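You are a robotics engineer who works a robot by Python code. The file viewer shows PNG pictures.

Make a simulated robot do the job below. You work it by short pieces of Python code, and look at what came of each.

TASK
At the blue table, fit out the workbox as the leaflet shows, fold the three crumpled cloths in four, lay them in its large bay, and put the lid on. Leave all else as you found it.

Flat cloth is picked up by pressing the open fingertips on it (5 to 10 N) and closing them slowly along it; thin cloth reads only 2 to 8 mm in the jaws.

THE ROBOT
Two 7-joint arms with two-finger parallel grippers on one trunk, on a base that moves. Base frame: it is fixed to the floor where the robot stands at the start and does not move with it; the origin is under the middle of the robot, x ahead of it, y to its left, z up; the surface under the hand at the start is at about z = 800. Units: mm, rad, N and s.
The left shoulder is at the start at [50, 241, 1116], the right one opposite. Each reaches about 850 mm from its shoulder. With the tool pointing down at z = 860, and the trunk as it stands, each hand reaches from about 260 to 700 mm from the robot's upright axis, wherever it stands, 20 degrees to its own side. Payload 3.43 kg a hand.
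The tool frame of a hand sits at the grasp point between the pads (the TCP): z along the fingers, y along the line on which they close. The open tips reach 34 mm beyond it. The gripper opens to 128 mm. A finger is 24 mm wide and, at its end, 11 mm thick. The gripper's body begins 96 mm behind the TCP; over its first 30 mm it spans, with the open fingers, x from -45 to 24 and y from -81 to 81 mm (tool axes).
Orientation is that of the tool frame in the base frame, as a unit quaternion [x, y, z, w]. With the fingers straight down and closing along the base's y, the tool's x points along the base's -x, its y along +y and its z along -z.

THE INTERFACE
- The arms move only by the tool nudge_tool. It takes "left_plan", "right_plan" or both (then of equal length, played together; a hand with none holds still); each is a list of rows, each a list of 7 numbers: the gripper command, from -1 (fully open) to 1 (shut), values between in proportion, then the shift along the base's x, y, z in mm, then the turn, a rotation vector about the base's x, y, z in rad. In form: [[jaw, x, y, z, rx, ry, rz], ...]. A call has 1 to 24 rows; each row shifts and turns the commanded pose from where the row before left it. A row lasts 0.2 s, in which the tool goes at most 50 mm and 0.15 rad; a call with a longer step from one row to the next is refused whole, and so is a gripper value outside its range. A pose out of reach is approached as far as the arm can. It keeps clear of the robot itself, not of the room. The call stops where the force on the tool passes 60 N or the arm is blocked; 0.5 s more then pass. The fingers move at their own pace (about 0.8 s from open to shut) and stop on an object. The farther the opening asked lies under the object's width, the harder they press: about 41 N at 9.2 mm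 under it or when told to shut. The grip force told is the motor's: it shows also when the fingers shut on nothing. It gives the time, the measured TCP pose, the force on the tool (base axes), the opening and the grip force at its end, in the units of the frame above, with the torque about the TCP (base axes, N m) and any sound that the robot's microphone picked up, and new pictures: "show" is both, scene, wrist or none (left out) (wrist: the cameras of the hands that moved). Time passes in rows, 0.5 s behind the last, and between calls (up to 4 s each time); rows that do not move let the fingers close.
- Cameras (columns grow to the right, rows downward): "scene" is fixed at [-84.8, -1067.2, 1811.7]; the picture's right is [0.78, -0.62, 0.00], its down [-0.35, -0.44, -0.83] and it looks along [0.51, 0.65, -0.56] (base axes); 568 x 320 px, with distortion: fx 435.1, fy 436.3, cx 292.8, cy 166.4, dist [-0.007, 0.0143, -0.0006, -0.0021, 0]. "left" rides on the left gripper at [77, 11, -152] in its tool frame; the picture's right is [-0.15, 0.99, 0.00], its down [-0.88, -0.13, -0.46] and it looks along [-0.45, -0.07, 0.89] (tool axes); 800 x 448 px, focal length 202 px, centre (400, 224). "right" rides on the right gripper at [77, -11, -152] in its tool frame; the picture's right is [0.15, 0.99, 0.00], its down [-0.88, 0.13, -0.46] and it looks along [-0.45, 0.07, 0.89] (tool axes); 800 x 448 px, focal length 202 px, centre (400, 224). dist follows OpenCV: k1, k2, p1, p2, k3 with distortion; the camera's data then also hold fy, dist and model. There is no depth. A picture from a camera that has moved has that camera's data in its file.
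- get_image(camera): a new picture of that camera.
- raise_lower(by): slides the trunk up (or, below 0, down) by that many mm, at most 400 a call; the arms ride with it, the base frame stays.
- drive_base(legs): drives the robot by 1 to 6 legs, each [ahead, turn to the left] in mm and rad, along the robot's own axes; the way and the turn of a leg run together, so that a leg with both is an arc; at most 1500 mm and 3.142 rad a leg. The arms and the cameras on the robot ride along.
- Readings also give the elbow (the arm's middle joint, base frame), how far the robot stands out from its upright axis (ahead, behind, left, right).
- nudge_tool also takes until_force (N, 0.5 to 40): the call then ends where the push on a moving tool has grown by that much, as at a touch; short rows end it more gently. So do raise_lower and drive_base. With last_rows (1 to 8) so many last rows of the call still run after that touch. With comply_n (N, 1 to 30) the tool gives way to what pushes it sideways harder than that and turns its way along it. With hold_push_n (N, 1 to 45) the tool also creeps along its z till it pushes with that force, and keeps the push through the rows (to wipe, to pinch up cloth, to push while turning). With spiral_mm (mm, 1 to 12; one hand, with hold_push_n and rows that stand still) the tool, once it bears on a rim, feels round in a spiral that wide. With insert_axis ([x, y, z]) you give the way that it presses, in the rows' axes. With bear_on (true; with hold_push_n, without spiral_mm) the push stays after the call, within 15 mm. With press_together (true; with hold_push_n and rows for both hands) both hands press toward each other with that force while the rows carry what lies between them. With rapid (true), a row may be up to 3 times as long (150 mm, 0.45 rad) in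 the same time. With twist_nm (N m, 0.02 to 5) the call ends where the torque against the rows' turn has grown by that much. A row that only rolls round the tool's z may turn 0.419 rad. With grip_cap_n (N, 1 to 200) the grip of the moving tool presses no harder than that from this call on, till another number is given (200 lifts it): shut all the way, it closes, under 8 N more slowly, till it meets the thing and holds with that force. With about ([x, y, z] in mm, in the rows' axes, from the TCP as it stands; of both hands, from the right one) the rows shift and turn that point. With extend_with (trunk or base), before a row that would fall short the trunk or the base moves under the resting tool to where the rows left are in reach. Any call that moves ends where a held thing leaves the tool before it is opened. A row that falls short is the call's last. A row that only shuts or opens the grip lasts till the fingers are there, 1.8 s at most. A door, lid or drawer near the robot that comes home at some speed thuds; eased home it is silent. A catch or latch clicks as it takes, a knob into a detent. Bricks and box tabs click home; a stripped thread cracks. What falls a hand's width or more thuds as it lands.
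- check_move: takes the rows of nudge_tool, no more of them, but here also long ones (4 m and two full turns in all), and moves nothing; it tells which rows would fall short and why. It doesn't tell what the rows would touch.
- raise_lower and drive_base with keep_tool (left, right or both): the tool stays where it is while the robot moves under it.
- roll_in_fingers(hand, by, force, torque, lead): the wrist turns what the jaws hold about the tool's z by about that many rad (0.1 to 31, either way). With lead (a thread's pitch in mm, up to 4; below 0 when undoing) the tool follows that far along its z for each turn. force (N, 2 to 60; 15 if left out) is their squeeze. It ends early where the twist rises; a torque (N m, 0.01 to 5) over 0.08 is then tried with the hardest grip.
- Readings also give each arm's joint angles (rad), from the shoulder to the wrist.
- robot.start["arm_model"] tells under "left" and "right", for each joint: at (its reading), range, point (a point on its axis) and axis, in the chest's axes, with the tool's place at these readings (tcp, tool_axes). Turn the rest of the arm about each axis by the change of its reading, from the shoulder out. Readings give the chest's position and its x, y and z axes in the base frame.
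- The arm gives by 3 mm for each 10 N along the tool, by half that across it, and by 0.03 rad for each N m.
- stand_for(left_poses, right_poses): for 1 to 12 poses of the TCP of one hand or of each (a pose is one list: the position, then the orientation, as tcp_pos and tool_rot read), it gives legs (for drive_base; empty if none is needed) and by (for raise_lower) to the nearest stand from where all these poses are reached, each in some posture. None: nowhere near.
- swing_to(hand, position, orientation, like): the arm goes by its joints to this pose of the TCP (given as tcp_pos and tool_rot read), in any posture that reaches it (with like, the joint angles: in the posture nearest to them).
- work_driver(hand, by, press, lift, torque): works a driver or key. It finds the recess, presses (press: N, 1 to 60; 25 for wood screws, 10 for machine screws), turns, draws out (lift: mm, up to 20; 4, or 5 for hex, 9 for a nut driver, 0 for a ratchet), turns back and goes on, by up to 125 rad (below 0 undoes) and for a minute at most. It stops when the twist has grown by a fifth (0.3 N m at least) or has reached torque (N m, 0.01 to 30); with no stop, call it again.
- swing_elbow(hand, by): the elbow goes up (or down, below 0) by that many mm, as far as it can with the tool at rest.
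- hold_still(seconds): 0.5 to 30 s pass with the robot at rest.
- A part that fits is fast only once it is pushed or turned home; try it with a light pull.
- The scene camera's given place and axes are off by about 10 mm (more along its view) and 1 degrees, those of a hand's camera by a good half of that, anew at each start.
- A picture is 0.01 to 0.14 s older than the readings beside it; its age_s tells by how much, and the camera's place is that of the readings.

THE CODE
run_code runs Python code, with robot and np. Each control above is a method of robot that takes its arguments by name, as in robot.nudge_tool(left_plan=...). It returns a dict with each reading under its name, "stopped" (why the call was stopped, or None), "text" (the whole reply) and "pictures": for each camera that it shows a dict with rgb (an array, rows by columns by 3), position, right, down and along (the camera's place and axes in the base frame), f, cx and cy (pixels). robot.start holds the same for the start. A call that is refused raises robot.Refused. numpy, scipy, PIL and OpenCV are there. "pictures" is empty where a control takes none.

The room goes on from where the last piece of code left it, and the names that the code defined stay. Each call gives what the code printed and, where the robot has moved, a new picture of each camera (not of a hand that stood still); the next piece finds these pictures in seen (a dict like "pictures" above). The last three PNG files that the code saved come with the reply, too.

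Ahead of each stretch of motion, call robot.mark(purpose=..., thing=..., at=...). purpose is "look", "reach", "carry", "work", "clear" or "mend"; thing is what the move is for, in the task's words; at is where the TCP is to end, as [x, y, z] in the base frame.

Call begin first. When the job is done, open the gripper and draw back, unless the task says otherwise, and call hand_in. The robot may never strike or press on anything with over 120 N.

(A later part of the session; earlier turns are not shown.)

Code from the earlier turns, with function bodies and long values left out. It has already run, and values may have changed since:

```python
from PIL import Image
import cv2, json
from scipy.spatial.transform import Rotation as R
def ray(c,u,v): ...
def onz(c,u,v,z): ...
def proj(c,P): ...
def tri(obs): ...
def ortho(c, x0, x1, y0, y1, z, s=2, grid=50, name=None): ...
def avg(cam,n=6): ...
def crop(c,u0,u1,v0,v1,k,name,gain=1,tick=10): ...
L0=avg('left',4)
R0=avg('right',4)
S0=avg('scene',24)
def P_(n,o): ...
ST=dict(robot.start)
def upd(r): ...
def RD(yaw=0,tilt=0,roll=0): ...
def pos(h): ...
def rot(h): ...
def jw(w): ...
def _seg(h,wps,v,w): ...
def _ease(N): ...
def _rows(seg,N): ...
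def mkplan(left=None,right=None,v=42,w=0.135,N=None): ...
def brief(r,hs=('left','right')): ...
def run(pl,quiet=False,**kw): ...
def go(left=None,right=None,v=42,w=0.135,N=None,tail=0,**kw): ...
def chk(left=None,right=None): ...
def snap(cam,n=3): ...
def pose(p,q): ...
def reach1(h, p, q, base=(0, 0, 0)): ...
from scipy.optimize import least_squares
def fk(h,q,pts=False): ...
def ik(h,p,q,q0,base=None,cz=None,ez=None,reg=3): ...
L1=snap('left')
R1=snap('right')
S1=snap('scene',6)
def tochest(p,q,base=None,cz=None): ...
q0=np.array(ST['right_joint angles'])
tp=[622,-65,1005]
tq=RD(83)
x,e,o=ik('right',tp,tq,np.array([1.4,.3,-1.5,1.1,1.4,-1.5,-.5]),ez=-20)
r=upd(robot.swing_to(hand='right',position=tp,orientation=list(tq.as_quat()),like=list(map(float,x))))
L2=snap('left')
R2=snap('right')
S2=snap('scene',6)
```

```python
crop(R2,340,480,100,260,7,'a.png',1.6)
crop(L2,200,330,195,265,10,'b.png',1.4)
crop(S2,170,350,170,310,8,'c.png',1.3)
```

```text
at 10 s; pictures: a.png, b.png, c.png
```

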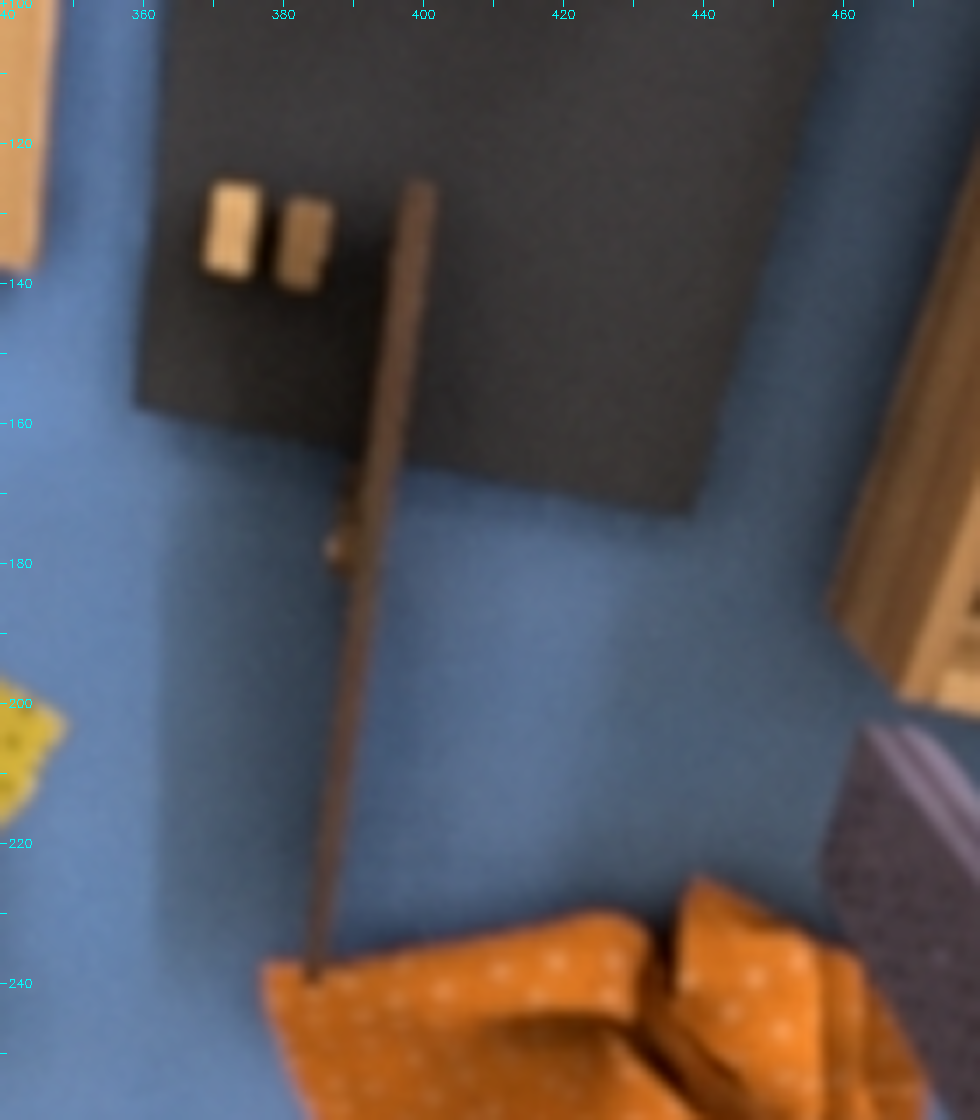

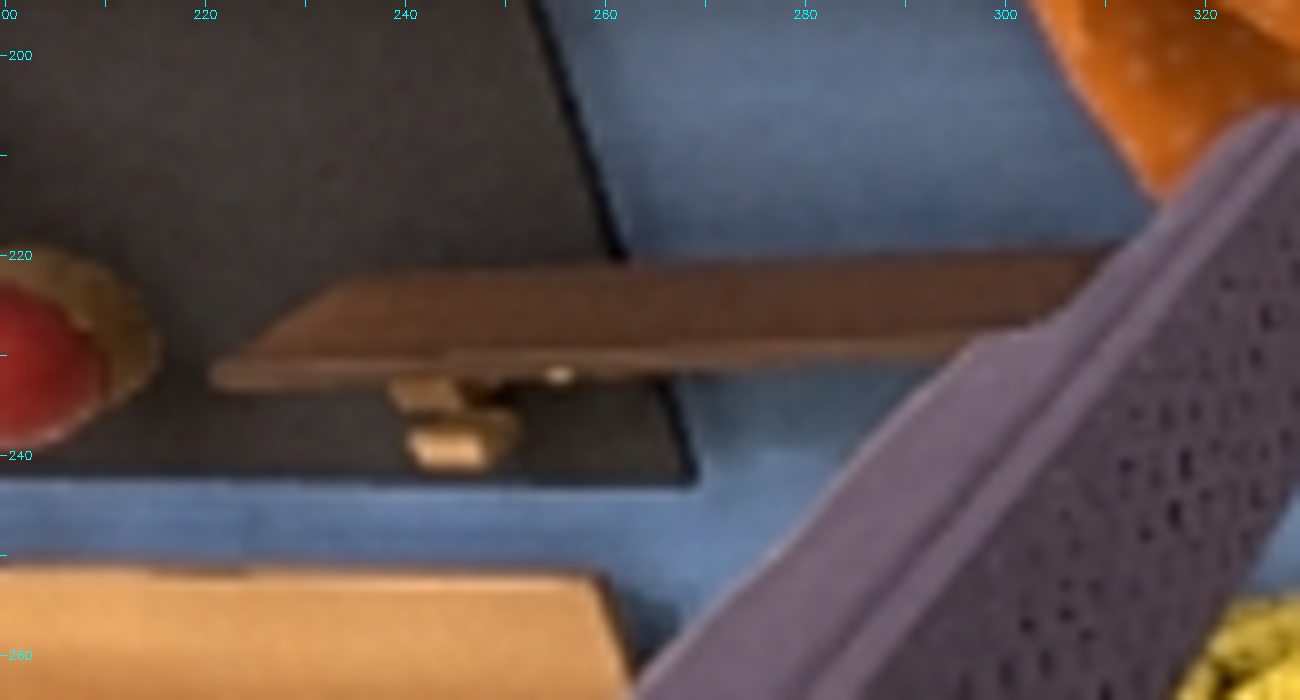

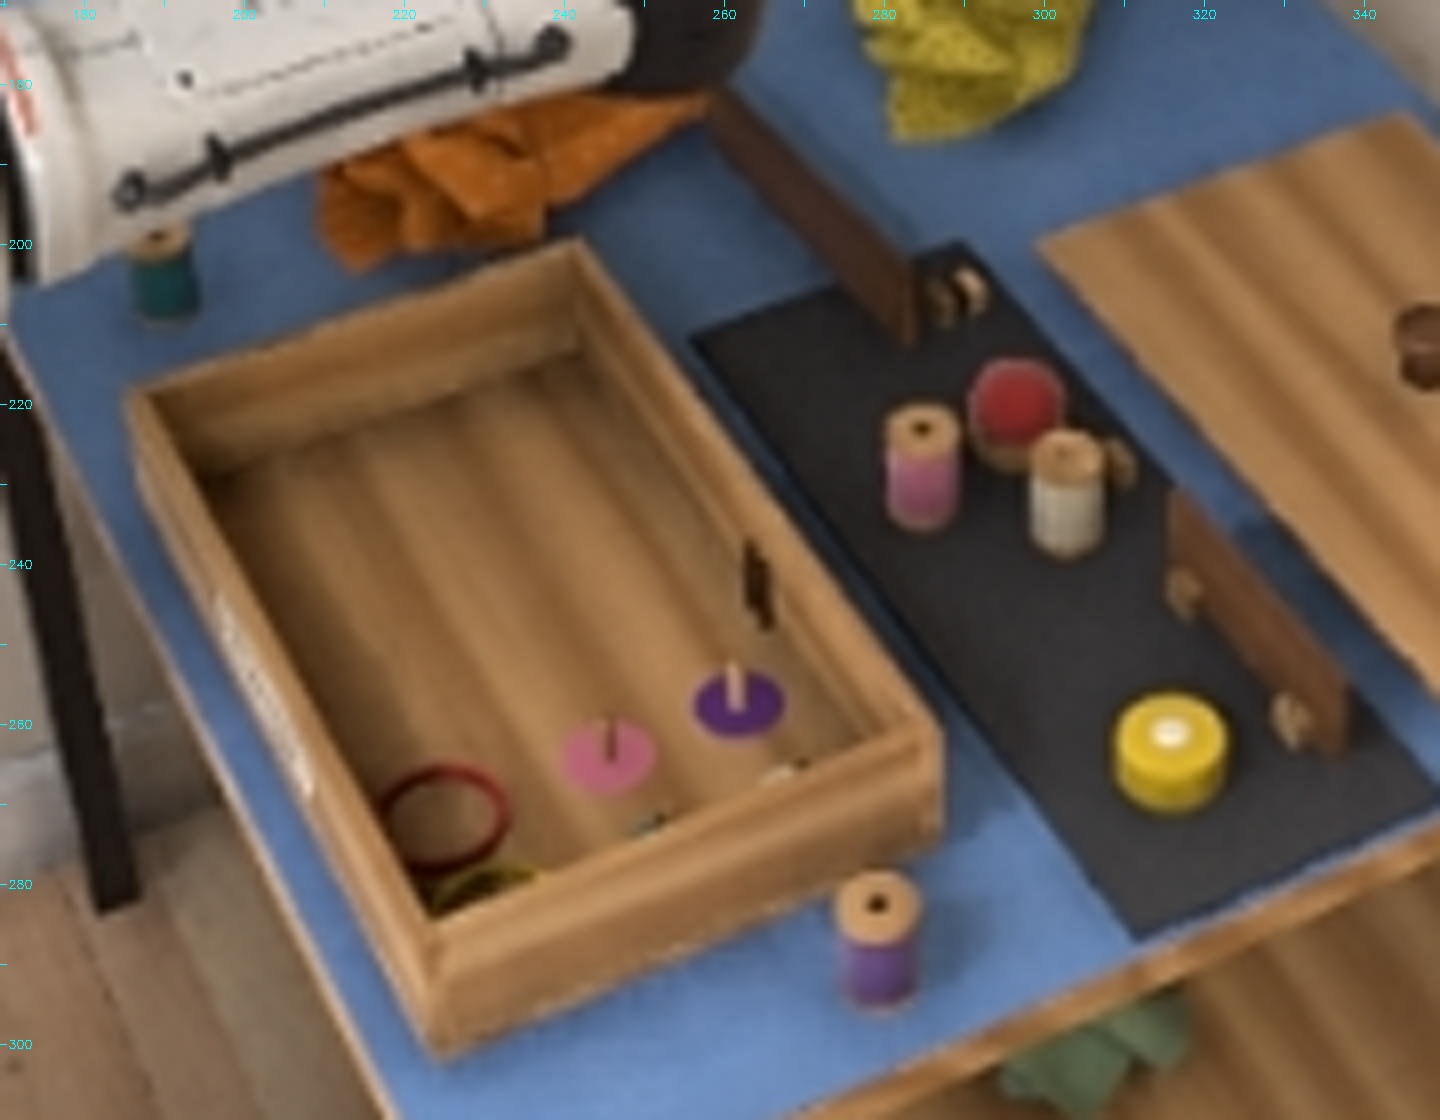

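```python
IM=dict(L0=L0,L1=L1,L2=L2,R0=R0,R1=R1,R2=R2,S=S2,S0=S0)
def tiles(items,name,hw=12,k=7,cols=9,gain=1.3):
    ts=[]
    for lab,c,uv in items:
        im=cv2.getRectSubPix(np.ascontiguousarray(c['rgb'],dtype=np.float32),(2*hw+1,2*hw+1),(float(uv[0]),float(uv[1])))
        im=np.clip(cv2.resize(im,None,fx=k,fy=k,interpolation=cv2.INTER_CUBIC)*gain,0,255).astype(np.uint8)
        m=im.shape[0]//2
        for d in(-1,1):
            cv2.line(im,(m+d*3,m),(m+d*10,m),(0,255,0),1);cv2.line(im,(m,m+d*3),(m,m+d*10),(0,255,0),1)
        cv2.putText(im,lab,(2,12),0,.42,(0,255,255),1);cv2.putText(im,'%.1f,%.1f'%tuple(uv),(2,im.shape[0]-4),0,.4,(0,255,255),1)
        im[-1]=255;im[:,-1]=255;ts.append(im)
    while len(ts)%cols: ts.append(np.zeros_like(ts[0]))
    Image.fromarray(np.vstack([np.hstack(ts[i:i+cols]) for i in range(0,len(ts),cols)])).save(name)
def blob(c,uv,rad=4,dark=True):
    g=np.asarray(c['rgb'],np.float32).sum(2);g=g if dark else -g
    u,v=np.round(uv).astype(int);w=cv2.GaussianBlur(g,(0,0),.8)[v-rad:v+rad+1,u-rad:u+rad+1]
    j,i=np.unravel_index(w.argmin(),w.shape);u,v=u-rad+i,v-rad+j
    w=g[v-4:v+5,u-4:u+5];lo=w.min();hi=np.percentile(w,70);wt=np.clip((lo+.65*(hi-lo))-w,0,None)
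    from scipy import ndimage as nd
    lb,_=nd.label(wt>0);wt=wt*(lb==lb[np.unravel_index(w.argmin(),w.shape)] if lb[4,4]==0 else lb==lb[4,4])
    y,x=np.mgrid[-4:5,-4:5];return np.array([u+(wt*x).sum()/wt.sum(),v+(wt*y).sum()/wt.sum()])
OBS={}
holes=dict(h_green=dict(L0=(443.5,125.5),L1=(431.5,92),L2=(283,81),R0=(711.5,247.5),R1=(670,196),S=(189.2,198.9)),
 h_purple=dict(L0=(132.3,192.7),L1=(168,153.5),R0=(369.5,214.3),R1=(380,164.5),S=(279.2,282.4)),
 h_pink=dict(L1=(291,217),L2=(173,213),R1=(461,260),R2=(447.5,54),S=(284.8,223.1)),
 h_white=dict(L1=(277,235),R1=(433.5,271),S=(302.4,226.2)))
it=[]
for f,d in holes.items():
    OBS[f]={}
    for n,uv in d.items():
        p=blob(IM[n],uv,2);OBS[f][n]=p;it.append((f+' '+n,IM[n],p))
tiles(it,'a.png',cols=7)
def circ(c,ctr,rad,z,span=5,n=72,mask=None,col=None):
    # fit a level circle's edge near radius rad about ctr; returns centre, radius, rms
    ctr=np.array(ctr[:2],float);img=np.ascontiguousarray(c['rgb'],dtype=np.float32)
    for it_ in range(3):
        a=np.linspace(0,2*np.pi,n,endpoint=False);rr=np.arange(rad-span,rad+span,.2)
        P=np.stack([ctr[0]+np.outer(np.cos(a),rr),ctr[1]+np.outer(np.sin(a),rr),np.full((n,len(rr)),z)],-1)
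        uv=proj(c,P).astype(np.float32);s=cv2.remap(img,uv[...,0],uv[...,1],cv2.INTER_CUBIC)
        s=cv2.GaussianBlur(s,(9,1),2.0)
        g=np.linalg.norm(np.gradient(s,axis=1),axis=2);j=g[:,2:-2].argmax(1)+2
        pts=P[np.arange(n),j,:2];ok=np.ones(n,bool) if mask is None else mask(np.degrees(a))
        sol=least_squares(lambda x:np.linalg.norm(pts[ok]-x[:2],axis=1)-x[2],[*ctr,rad],loss='cauchy',f_scale=.3)
        ctr=sol.x[:2];rad=sol.x[2];span=max(2.5,span*.6)
    return ctr,rad,float(np.median(np.abs(sol.fun)))
discs=dict(teal=(367.5,-308),white=(424,-318),pink=(377,-253),purple=(434,-262))
vis=dict(teal='L0 L1 L2 R0 R1',white='L0 L1 L2 R0 R1',pink='L0 L1 L2 R1 R2 S',purple='L0 L1 L2 R1 S')
it=[]
for f,ct in discs.items():
    OBS['d_'+f]={}
    for n in vis[f].split():
        c0=np.array(ct,float)+({'S':[10,20],'R2':[0,0]}.get(n,[0,0]))
        cc,rr,e=circ(IM[n],c0,18,800,7);p=proj(IM[n],[*cc,800]);OBS['d_'+f][n]=p;print(f,n,cc,round(rr,1),round(e,2));it.append((f+' '+n,IM[n],p))
tiles(it,'b.png',hw=18,k=5,cols=7)
```

```text
teal L0 [ 369.1 -310.8] 18.0 0.25
teal L1 [ 368.2 -308.6] 17.8 0.35
teal L2 [ 369.6 -310.3] 17.7 0.33
teal R0 [ 367.1 -307.2] 18.0 0.33
teal R1 [ 364.4 -308.2] 17.8 0.37
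white L0 [ 425.5 -319.5] 18.1 0.13
white L1 [ 424.2 -317.2] 17.9 0.34
white L2 [ 425.5 -318.9] 17.7 0.16
white R0 [ 424.2 -316.7] 18.7 0.22
white R1 [ 421.1 -317.6] 18.6 0.24
pink L0 [ 378.6 -254.6] 18.4 0.26
pink L1 [ 377.5 -252.7] 18.2 0.32
pink L2 [ 378.9 -255.1] 18.4 0.4
pink R1 [ 374.  -251.4] 18.6 0.35
pink R2 [ 376.  -258.7] 18.7 0.15
pink S [ 386.4 -233.4] 19.2 0.46
purple L0 [ 434.9 -264. ] 18.1 0.13
purple L1 [ 433.7 -261.9] 17.9 0.12
purple L2 [ 434.9 -264.1] 18.0 0.27
purple R1 [ 430.7 -261.2] 17.7 0.29
purple S [ 443.6 -242.7] 17.8 0.35
at 10 s; pictures: a.png, b.png
```

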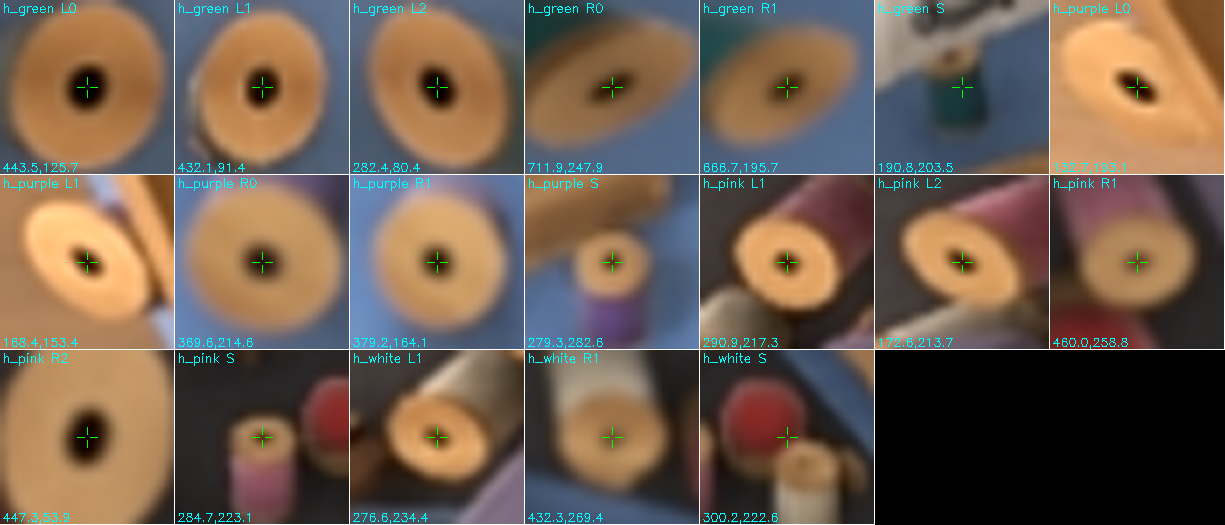

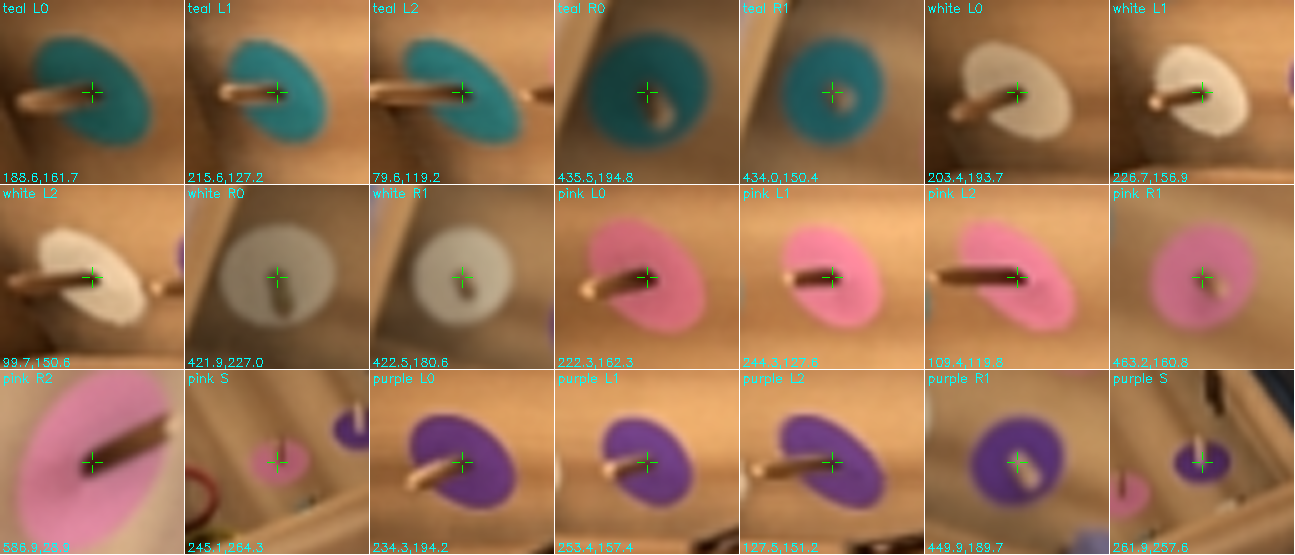

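```python
OBS['h_green']['S']=np.array([189.2,198.9]);OBS['h_white']['S']=np.array([302.4,226.3])
CAL={k:np.zeros(6) for k in('left','right','scene')}
def cal(c,C=None):
    C=CAL if C is None else C
    if 'raw' in c: c=c['raw']
    x=C[c['cam']];M=np.stack([c['right'],c['down'],c['along']],1)
    U,_,Vt=np.linalg.svd(M);M=U@Vt
    d=dict(c);d['raw']=c
    d['position']=np.array(c['position'])+M@x[:3]
    M2=M@R.from_rotvec(x[3:]/1000).as_matrix()
    d['right'],d['down'],d['along']=M2.T
    return d
PTS={}
def ba(extra=None,verbose=True):
    names=[f for f in OBS if len(OBS[f])>=2]
    for f in names:
        if f not in PTS: PTS[f]=tri([(cal(IM[n]),*uv) for n,uv in OBS[f].items()])[0]
    ims=sorted({n for f in names for n in OBS[f] if IM[n]['cam']!='scene'})
    x0=np.r_[CAL['left'],CAL['right'],CAL['scene'],np.zeros(6*len(ims)),np.concatenate([PTS[f] for f in names])]
    by={n:[(i,OBS[f][n]) for i,f in enumerate(names) if n in OBS[f]] for n in IM}
    def res(x,det=False):
        C=dict(left=x[:6],right=x[6:12],scene=x[12:18]);dp=x[18:18+6*len(ims)].reshape(-1,6);X=x[18+6*len(ims):].reshape(-1,3);e=[];D={}
        for n,l in by.items():
            if not l: continue
            cam=IM[n]['cam'];C2=C if cam=='scene' else {cam:C[cam]+dp[ims.index(n)]}
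            d=proj(cal(IM[n],C2),X[[i for i,_ in l]])-np.array([u for _,u in l]);e.append(d.ravel()/.4)
            if det: D[n]={names[i]:d[j].round(1).tolist() for j,(i,_) in enumerate(l) if np.abs(d[j]).max()>.9};D[n]['rms']=round(float(np.sqrt((d**2).mean())),2)
        if det: return D
        e+=[x[:6]/[3,3,3,6,6,6],x[6:12]/[3,3,3,6,6,6],x[12:18]/[8,8,15,12,12,12],(dp/[.5,.5,.5,1.5,1.5,1.5]).ravel()]
        P=dict(zip(names,X))
        if extra: e.append(extra(P))
        return np.concatenate(e)
    s=least_squares(res,x0,loss='soft_l1',f_scale=2,max_nfev=40)
    x=s.x;CAL.update(left=x[:6],right=x[6:12],scene=x[12:18])
    for f,p in zip(names,x[18+6*len(ims):].reshape(-1,3)): PTS[f]=p
    if verbose:
        print(CAL)
        for n,d in res(x,True).items(): print(n,d)
        for f in names: print(f,PTS[f])
def extra(P):
    z=np.array([P[k][2] for k in P if k.startswith('d_')]);return (z-z.mean())/.2
ba(extra)
IM.pop('S0',None)
guess=dict(tNR=[218,-404,795],tNL=[383,570,795],bNR=[253,-335,860],bNL=[308,0,860],bFL=[511,-34,860],bFR=[457,-368,860],mNR=[480,-445,798],mNL=[543,-55,798],mFL=[686,-76,798],mFR=[622,-466,798],lNL=[712,-105,805],lNR=[660,-435,805],dA=[622,-127,848],dB=[638,60,845])
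it=[]
for f,p in guess.items():
    for n,c in IM.items():
        uv=proj(cal(c),p);h,w=c['rgb'].shape[:2]
        if 5<uv[0]<w-5 and 5<uv[1]<(h-5 if n=='S' else 300): it.append((f+' '+n,c,uv.round()))
print(len(it))
tiles(it[:45],'a.png',hw=10,k=8);tiles(it[45:],'b.png',hw=10,k=8)
```

```text
{'left': array([ 1. ,  1.7,  1. , -1.1, -8.6,  2.1]), 'right': array([ 4.2,  2.8,  1.4, -8.1,  1. ,  0.8]), 'scene': array([  3. ,   0.6, -13.8,  -2.7,   1.1,   8.7])}
L0 {'rms': 0.06}
L1 {'rms': 0.09}
L2 {'rms': 0.06}
R0 {'rms': 0.06}
R1 {'rms': 0.07}
R2 {'rms': 0.1}
S {'rms': 0.17}
h_green [378.8 113.  842.9]
h_purple [ 400.  -394.2  841.1]
h_pink [ 562.7 -210.9  847.8]
h_white [ 598.2 -260.7  848. ]
d_teal [ 369.  -304.2  810.1]
d_white [ 424.3 -313.3  810.1]
d_pink [ 378.5 -249.1  810.1]
d_purple [ 433.7 -258.5  810.1]
80
at 10 s; pictures: a.png, b.png
```

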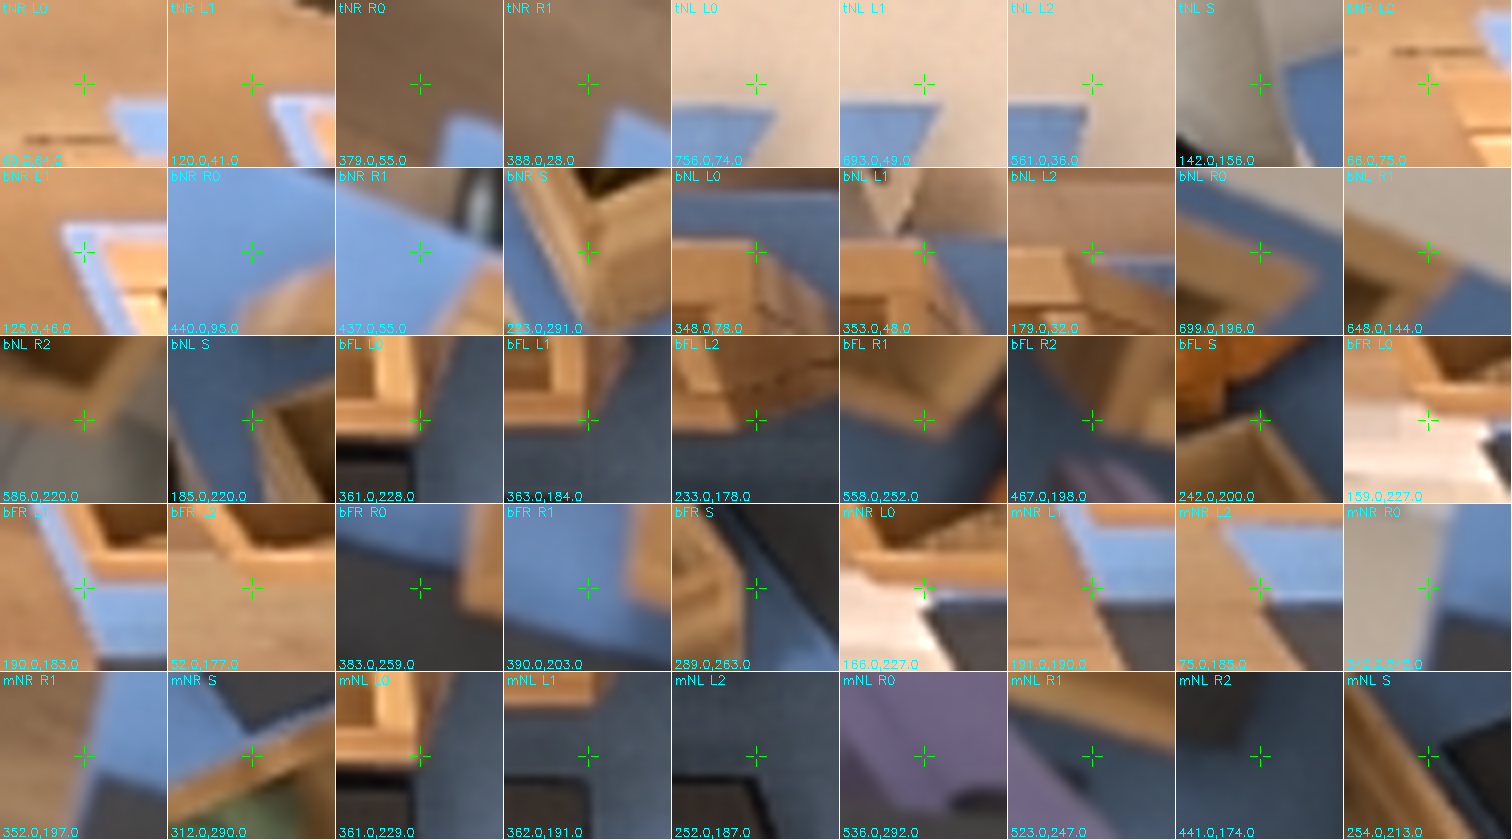

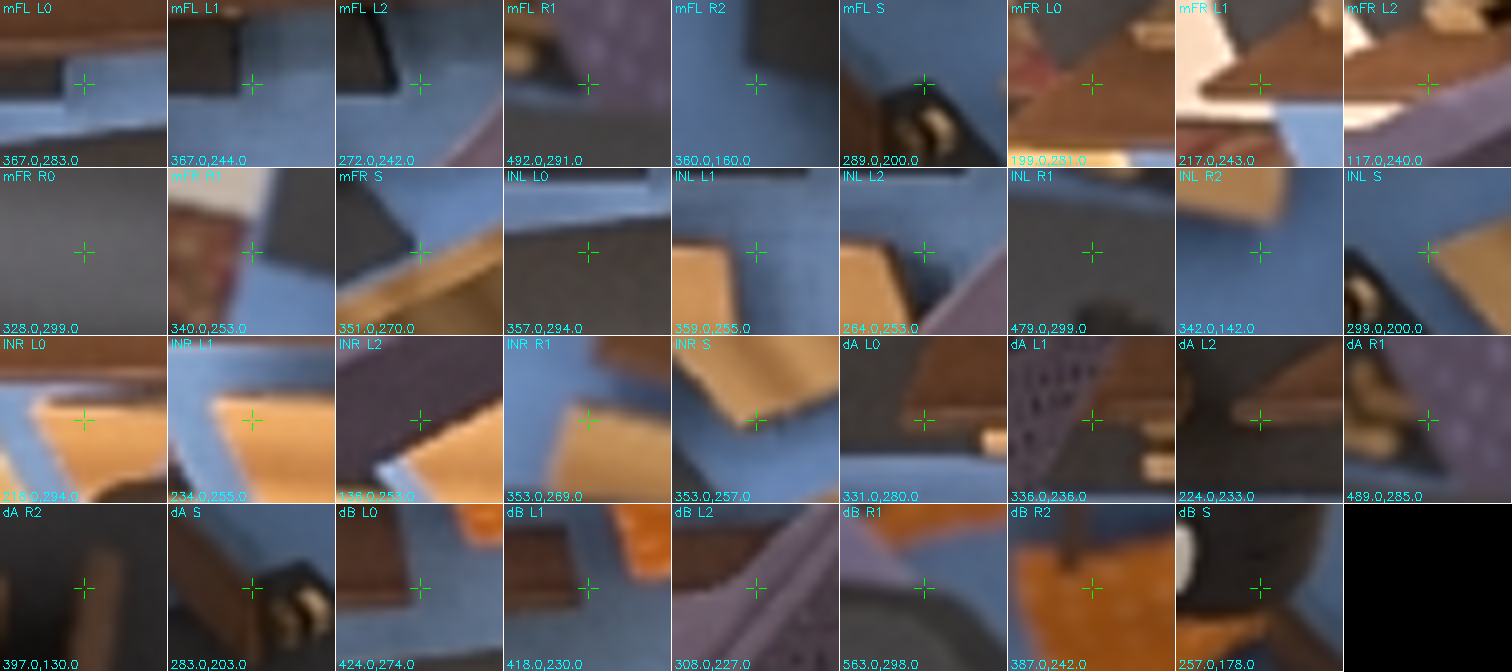

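```python
new=dict(tNR=dict(L0=(71.9,65.8),L1=(122.1,42.5),R0=(382.5,58.5),R1=(391,30.6)),
tNL=dict(L0=(758.8,77),L1=(695.4,51.5),L2=(560.5,38.8),S=(144.5,154)),
bNR=dict(L0=(65.3,72),L1=(126,44.3)),
bNL=dict(L0=(347.8,76.4),L1=(352.3,46.1),L2=(175.3,31.8),R0=(706.5,199.1),R1=(652.4,146),R2=(587.6,221.8),S=(185,217.8)),
bFL=dict(L0=(360.8,229.5),L1=(362.3,184.9),L2=(230.8,179.4),R1=(560,254.5),R2=(468.4,199.4),S=(242,198.8)),
bFR=dict(L0=(157,226.4),L1=(190.5,182),L2=(51.8,175.8),R0=(387.9,261.3),R1=(394.8,203.9)),
mNR=dict(L0=(165.4,229.4),L1=(191.5,192),R0=(342.1,244.5),R1=(353.8,199),S=(311.5,287.1)),
mNL=dict(R2=(438.9,173.5),S=(255.5,212),L1=(362,193.6),L2=(251.5,189.8)),
mFL=dict(L0=(364.3,284.6),L1=(365.1,245.4),L2=(268.9,243.4),R2=(358.4,157.1),S=(290.4,199.5)),
lNL=dict(L1=(355,254.4),L2=(259,252.1),R2=(344.3,138.8),S=(298.5,200)),
lNR=dict(L0=(211.5,292.1),L1=(228.8,252.4),R1=(350.8,266.9),S=(351.6,258.3)),
dA=dict(L0=(328,280),L2=(220.3,232),R2=(399.7,125.3)),
dB=dict(L0=(422.8,275.5),L1=(417.1,231.9),R2=(384.3,239.8)))
for f,d in new.items(): OBS[f]={n:np.array(v,float) for n,v in d.items()}
def extra(P):
    e=[]
    for ks,s in(([k for k in P if k.startswith('d_')],.2),(['bNR','bNL','bFL','bFR'],.3),(['tNR','tNL'],.3),(['mNR','mNL','mFL'],.4)):
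        z=np.array([P[k][2] for k in ks]);e.append((z-z.mean())/s)
    return np.concatenate(e)
ba(extra)
for a,b in(('tNR','tNL'),('bFR','bFL'),('bNR','bNL'),('bNL','bFL'),('dA','dB'),('lNR','lNL'),('d_teal','d_pink'),('d_teal','d_white')):
    d=PTS[b]-PTS[a];print(a,b,np.linalg.norm(d).round(1),np.degrees(np.arctan2(d[1],d[0])).round(2))
```

```text
{'left': array([  2.3,   2.9,   2. ,   0.3, -13. ,   2.9]), 'right': array([  4.6,   2.1,   0.8, -10.6,   0.8,   1.7]), 'scene': array([ 6.5, -0.3, -9.5, -3.3, -2.3,  7.7])}
L0 {'bFR': [1.3, 0.3], 'dA': [-0.9, -0.3], 'rms': 0.33}
L1 {'rms': 0.24}
L2 {'rms': 0.23}
R0 {'rms': 0.22}
R1 {'rms': 0.2}
R2 {'rms': 0.22}
S {'rms': 0.28}
h_green [379.5 112.9 843.6]
h_purple [ 399.6 -394.   842.6]
h_pink [ 562.2 -210.8  849.2]
h_white [ 597.5 -260.6  849.3]
d_teal [ 368.8 -304.2  811.5]
d_white [ 423.9 -313.2  811.5]
d_pink [ 378.3 -248.8  811.5]
d_purple [ 433.5 -258.4  811.5]
tNR [ 221.7 -398.5  799.5]
tNL [389.8 566.5 799.7]
bNR [ 253.1 -324.9  867.2]
bNL [309.2   0.7 867.1]
bFL [510.9 -33.9 867.2]
bFR [ 454.5 -360.5  867.2]
mNR [ 481.7 -440.1  804.7]
mNL [547.4 -56.8 804.4]
mFL [685.7 -81.8 804.5]
lNL [ 703.2 -111.   813.5]
lNR [ 647.7 -438.2  812.4]
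dA [ 617.9 -132.3  852.3]
dB [641.9  55.8 845. ]
tNR tNL 979.5 80.12
bFR bFL 331.4 80.2
bNR bNL 330.5 80.22
bNL bFL 204.7 -9.76
dA dB 189.7 82.74
lNR lNL 331.9 80.36
d_teal d_pink 56.2 80.18
d_teal d_white 55.9 -9.31
at 10 s; pictures: none, as the robot has not moved
```

```python
BC=np.mean([PTS[k] for k in('bNR','bNL','bFL','bFR')],0);BC[2]=0;BY=-9.78
def B(x,y,z): return BC+R.from_euler('z',BY,degrees=True).apply([x,y,z])
def iB(p): return R.from_euler('z',-BY,degrees=True).apply(np.array(p,float)-BC)
for k in PTS: print(k,iB(PTS[k]),end='; ')
def plane(c,O,U,V,u0,u1,v0,v1,s=6,grid=10,gain=1.3,lab='',alpha=.18):
    # picture of the plane O+u*U+v*V; u runs to the right from u0 to u1, v runs down from v0 to v1
    us=np.linspace(u0,u1,int(abs(u1-u0)*s)+1);vs=np.linspace(v0,v1,int(abs(v1-v0)*s)+1)
    P=np.array(O)+us[None,:,None]*np.array(U)+vs[:,None,None]*np.array(V)
    uv=proj(cal(c),P).astype(np.float32)
    im=np.clip(cv2.remap(np.ascontiguousarray(c['rgb'],dtype=np.float32),uv[...,0],uv[...,1],cv2.INTER_CUBIC)*gain,0,255).astype(np.uint8)
    if grid:
        ov=im.copy();T=[]
        for u in np.arange(np.ceil(min(u0,u1)/grid)*grid,max(u0,u1),grid):
            q=int(round(abs(u-u0)*s));cv2.line(ov,(q,0),(q,len(vs)),(255,255,255),1);T.append((u,(q+1,11)))
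        for v in np.arange(np.ceil(min(v0,v1)/grid)*grid,max(v0,v1),grid):
            q=int(round(abs(v-v0)*s));cv2.line(ov,(0,q),(len(us),q),(255,255,255),1);T.append((v,(1,q-2)))
        im=cv2.addWeighted(im,1-alpha,ov,alpha,0)
        for t,p in T: cv2.putText(im,'%d'%t,p,0,.38,(0,255,255),1)
    if lab: cv2.putText(im,lab,(40,im.shape[0]-8),0,.55,(0,255,0),2)
    return im
def sheet(ims,name,cols=3):
    h=max(i.shape[0] for i in ims)+3;w=max(i.shape[1] for i in ims)+3
    out=np.zeros((h*(-(-len(ims)//cols)),w*min(cols,len(ims)),3),np.uint8)
    for k,i in enumerate(ims): out[k//cols*h:k//cols*h+i.shape[0],k%cols*w:k%cols*w+i.shape[1]]=i
    Image.fromarray(out).save(name)
EX=B(1,0,0)-BC;EY=B(0,1,0)-BC;EZ=np.array([0,0,1.])
def btop(c,z,x0,x1,y0,y1,**k): return plane(c,B(0,0,z),EY,EX,y1,y0,x1,x0,**k)
sheet([plane(IM[n],B(92,0,0),EY,EZ,-10,-80,875,800,lab='far '+n) for n in('L0','L2','R0','R1','S')]+[plane(IM[n],B(-92,0,0),EY,EZ,-10,-80,875,800,lab='near '+n,gain=2) for n in('L0','L1','R2')],'a.png',4)
sheet([plane(IM[n],B(0,-155,0),EX,EZ,0,-70,875,800,lab='right '+n,gain=2) for n in('L0','L1','L2')]+[btop(IM[n],867,-110,110,-175,175,s=2,grid=20,lab=n) for n in('L0',)],'b.png',2)
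```

```text
h_green [-52.1 287.8 843.6]; h_purple [  53.8 -208.2  842.6]; h_pink [182.9  -0.1 849.2]; h_white [226.1 -43.1 849.3]; d_teal [   8.2 -125.   811.5]; d_white [  64.  -124.5  811.5]; d_pink [  8.2 -68.8 811.5]; d_purple [ 64.1 -68.9 811.5]; tNR [-120.8 -242.9  799.5]; tNL [-119.   736.6  799.7]; bNR [-102.3 -165.1  867.2]; bNL [-102.3  165.4  867.1]; bFL [102.4 165.5 867.2]; bFR [ 102.2 -165.9  867.2]; mNR [ 142.5 -239.7  804.7]; mNL [142.2 149.2 804.4]; mFL [282.7 148.  804.5]; lNL [304.9 122.2 813.5]; lNR [ 305.8 -209.7  812.4]; dA [224.5  86.7 852.3]; dB [216.1 276.1 845. ];
at 10 s; pictures: a.png, b.png
```

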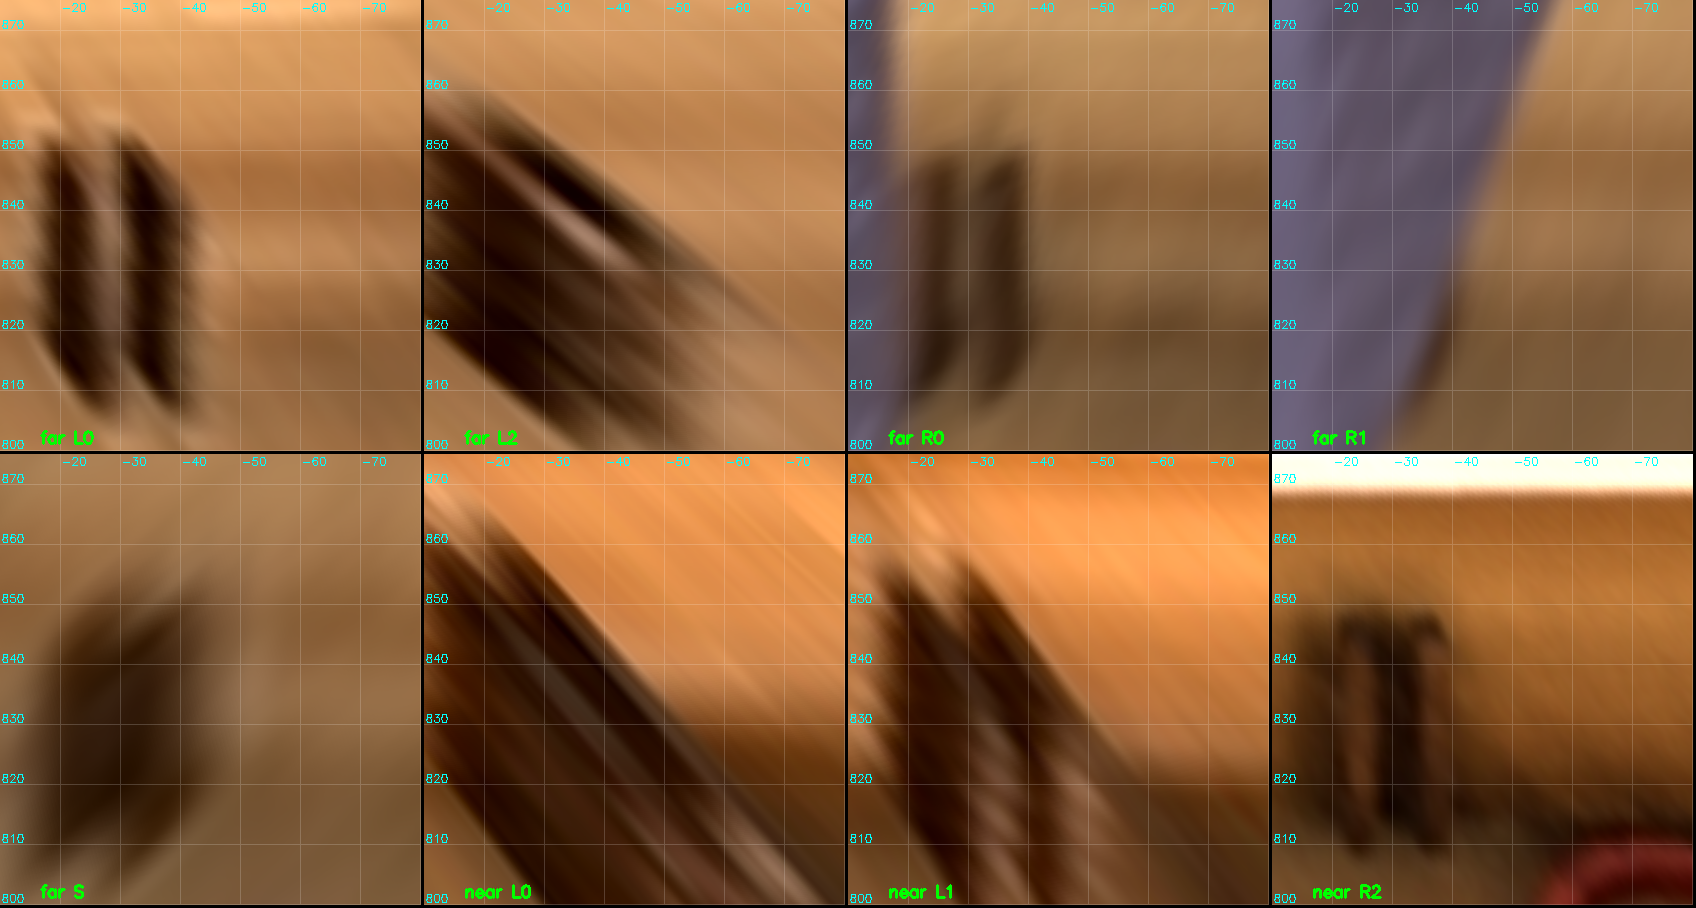

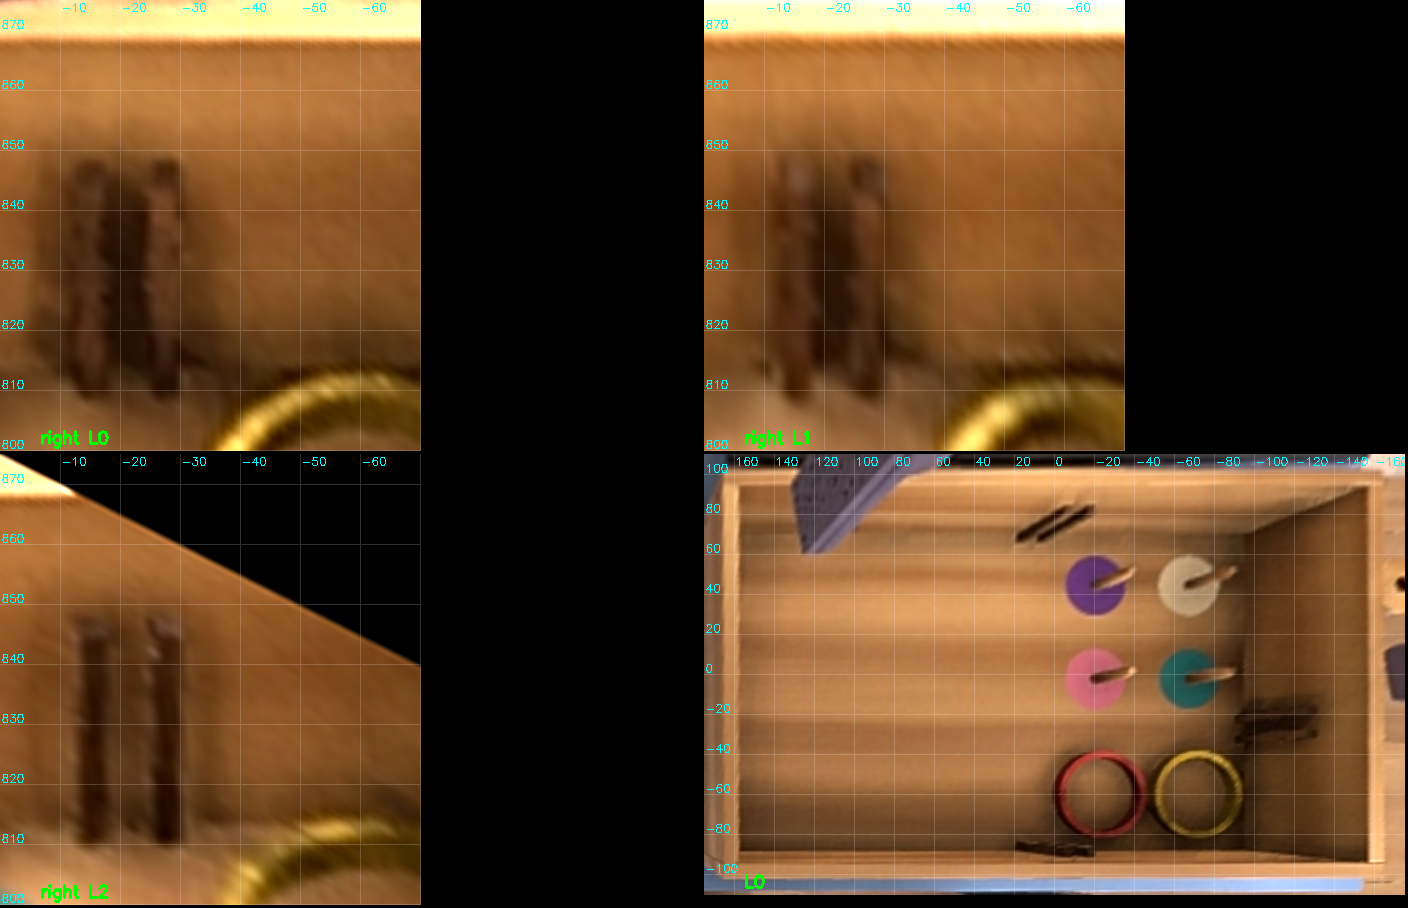

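```python
u=PTS['dB']-PTS['dA'];u/=np.linalg.norm(u)
G=PTS['dA']+106*u;print(G)
robot.mark(purpose='reach',thing='long divider',at=[G[0],G[1],847])
go(right=[([G[0],G[1]+1.5,895],RD(82.74,-2.1),40)],tail=1)
IM['R3']=R3=snap('right')
U=np.array([u[0],u[1],u[2]]);V=np.cross(U,EZ);V/=np.linalg.norm(V)
sheet([plane(c,PTS['dA'],U,V,-15,205,-20,20,s=7,gain=1.8) for c in(R2,R3)],'a.png',1)
crop(R3,300,500,20,300,4,'b.png',1.5)
```

```text
[631.3 -27.2 848.2]
right [630.8 -25.9 895.1] yaw/tilt/roll [82.9 -2.  -0.2] F [ 0.4 -0.2  0.8] T [0.13, -0.03, -0.02] open 40.3 grip 0.0 elb [ 404. -214. 1146.]
t 10.7 stopped: None ["right joints allow a turn about the tool's z of: [3.665, -2.269]"]
at 11 s; pictures: scene, right, a.png, b.png
```

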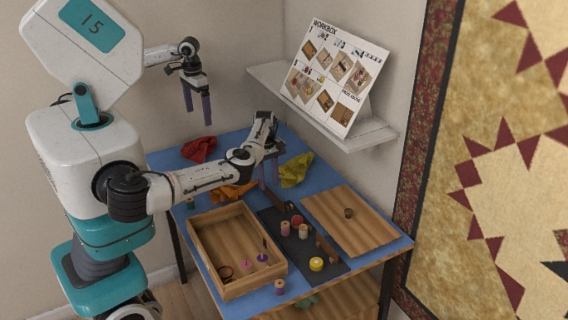

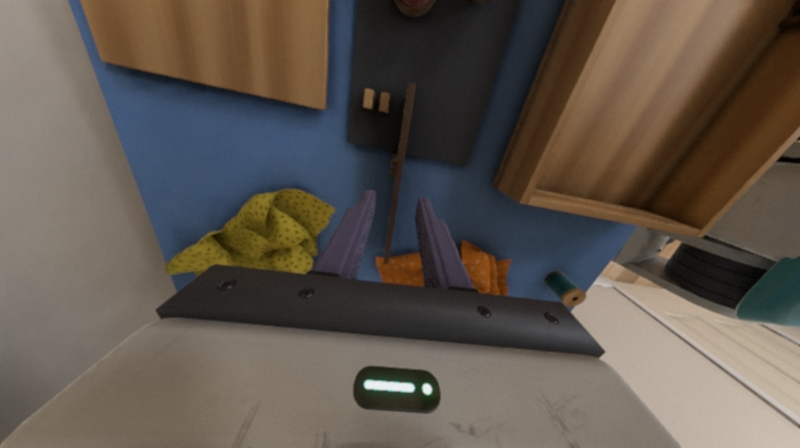

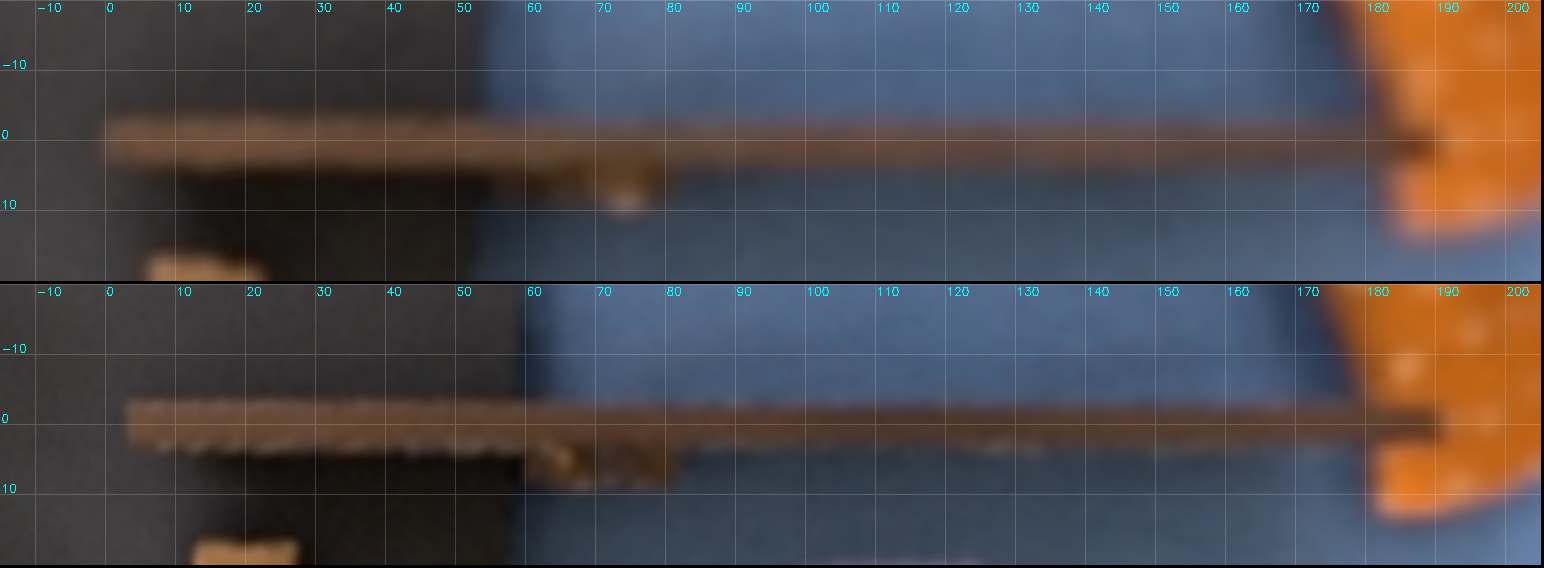

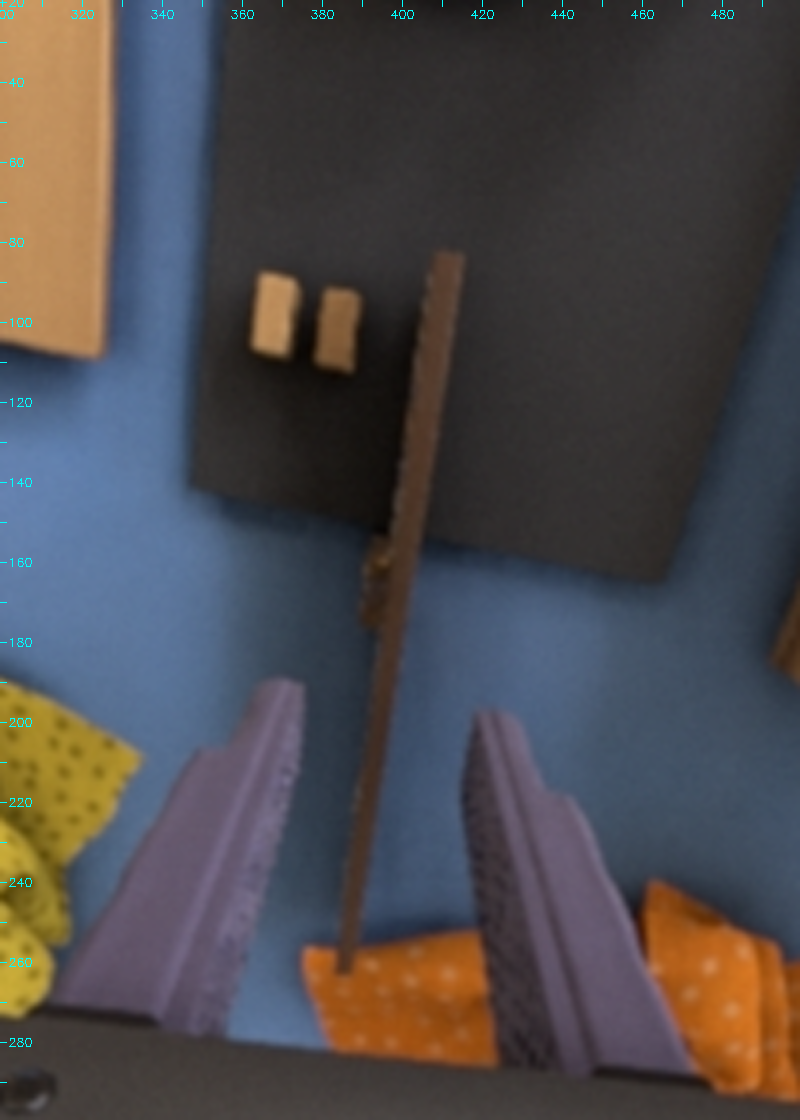

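```python
def intool(c,u,v,z=34):
    cc=cal(c);o=c['rot'].inv().apply(cc['position']-c['tcp']);d=c['rot'].inv().apply(ray(cc,u,v));return o+d*(z-o[2])/d[2]
print(intool(R3,375.3,190.3),intool(R3,418.3,197))
print([R3['rot'].inv().apply(PTS['dA']+s*u-R3['tcp']) for s in(3.2,191)])
robot.mark(purpose='reach',thing='long divider',at=[G[0],G[1],847])
go(right=[([G[0]-.2,G[1],847],RD(82.74,-2.1),22)],v=25)
r=run({'right_plan':[[jw(12),0,0,0,0,0,0],[1,0,0,0,0,0,0]]})
R4=snap('right')
print([R4['rot'].inv().apply(PTS['dA']+s*u-R4['tcp']) for s in(3.2,191)])
sheet([plane(c,PTS['dA'],U,V,-15,205,-20,20,s=7,gain=1.8) for c in(R3,R4)],'a.png',1)
```

```text
[ 11.6 -20.5  34. ] [10.9 21.6 34. ]
[array([102.4,  -0.1,  46.6]), array([-85.4,  -0.8,  47.2])]
right [630.7 -27.3 847.4] yaw/tilt/roll [82.8 -2.  -0. ] F [1.3 0.3 1.3] T [0.25, 0.24, -0.05] open 22.1 grip 0.1 elb [ 397. -203. 1124.]
t 11.7 stopped: None ["right joints allow a turn about the tool's z of: [3.84, -2.269]"]
right [631.6 -27.3 847.6] yaw/tilt/roll [82.8 -2.  -0. ] F [ 0.6  0.9 -0.7] T [0.03, -0.02, 0.02] open 4.6 grip 41.1 elb [ 397. -202. 1124.]
t 12.7 stopped: None ["right joints allow a turn about the tool's z of: [3.84, -2.269]"]
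[array([102.8,   0.4,  -0.9]), array([-85. ,   0.3,  -0.3])]
at 13 s; pictures: scene, right, a.png
```

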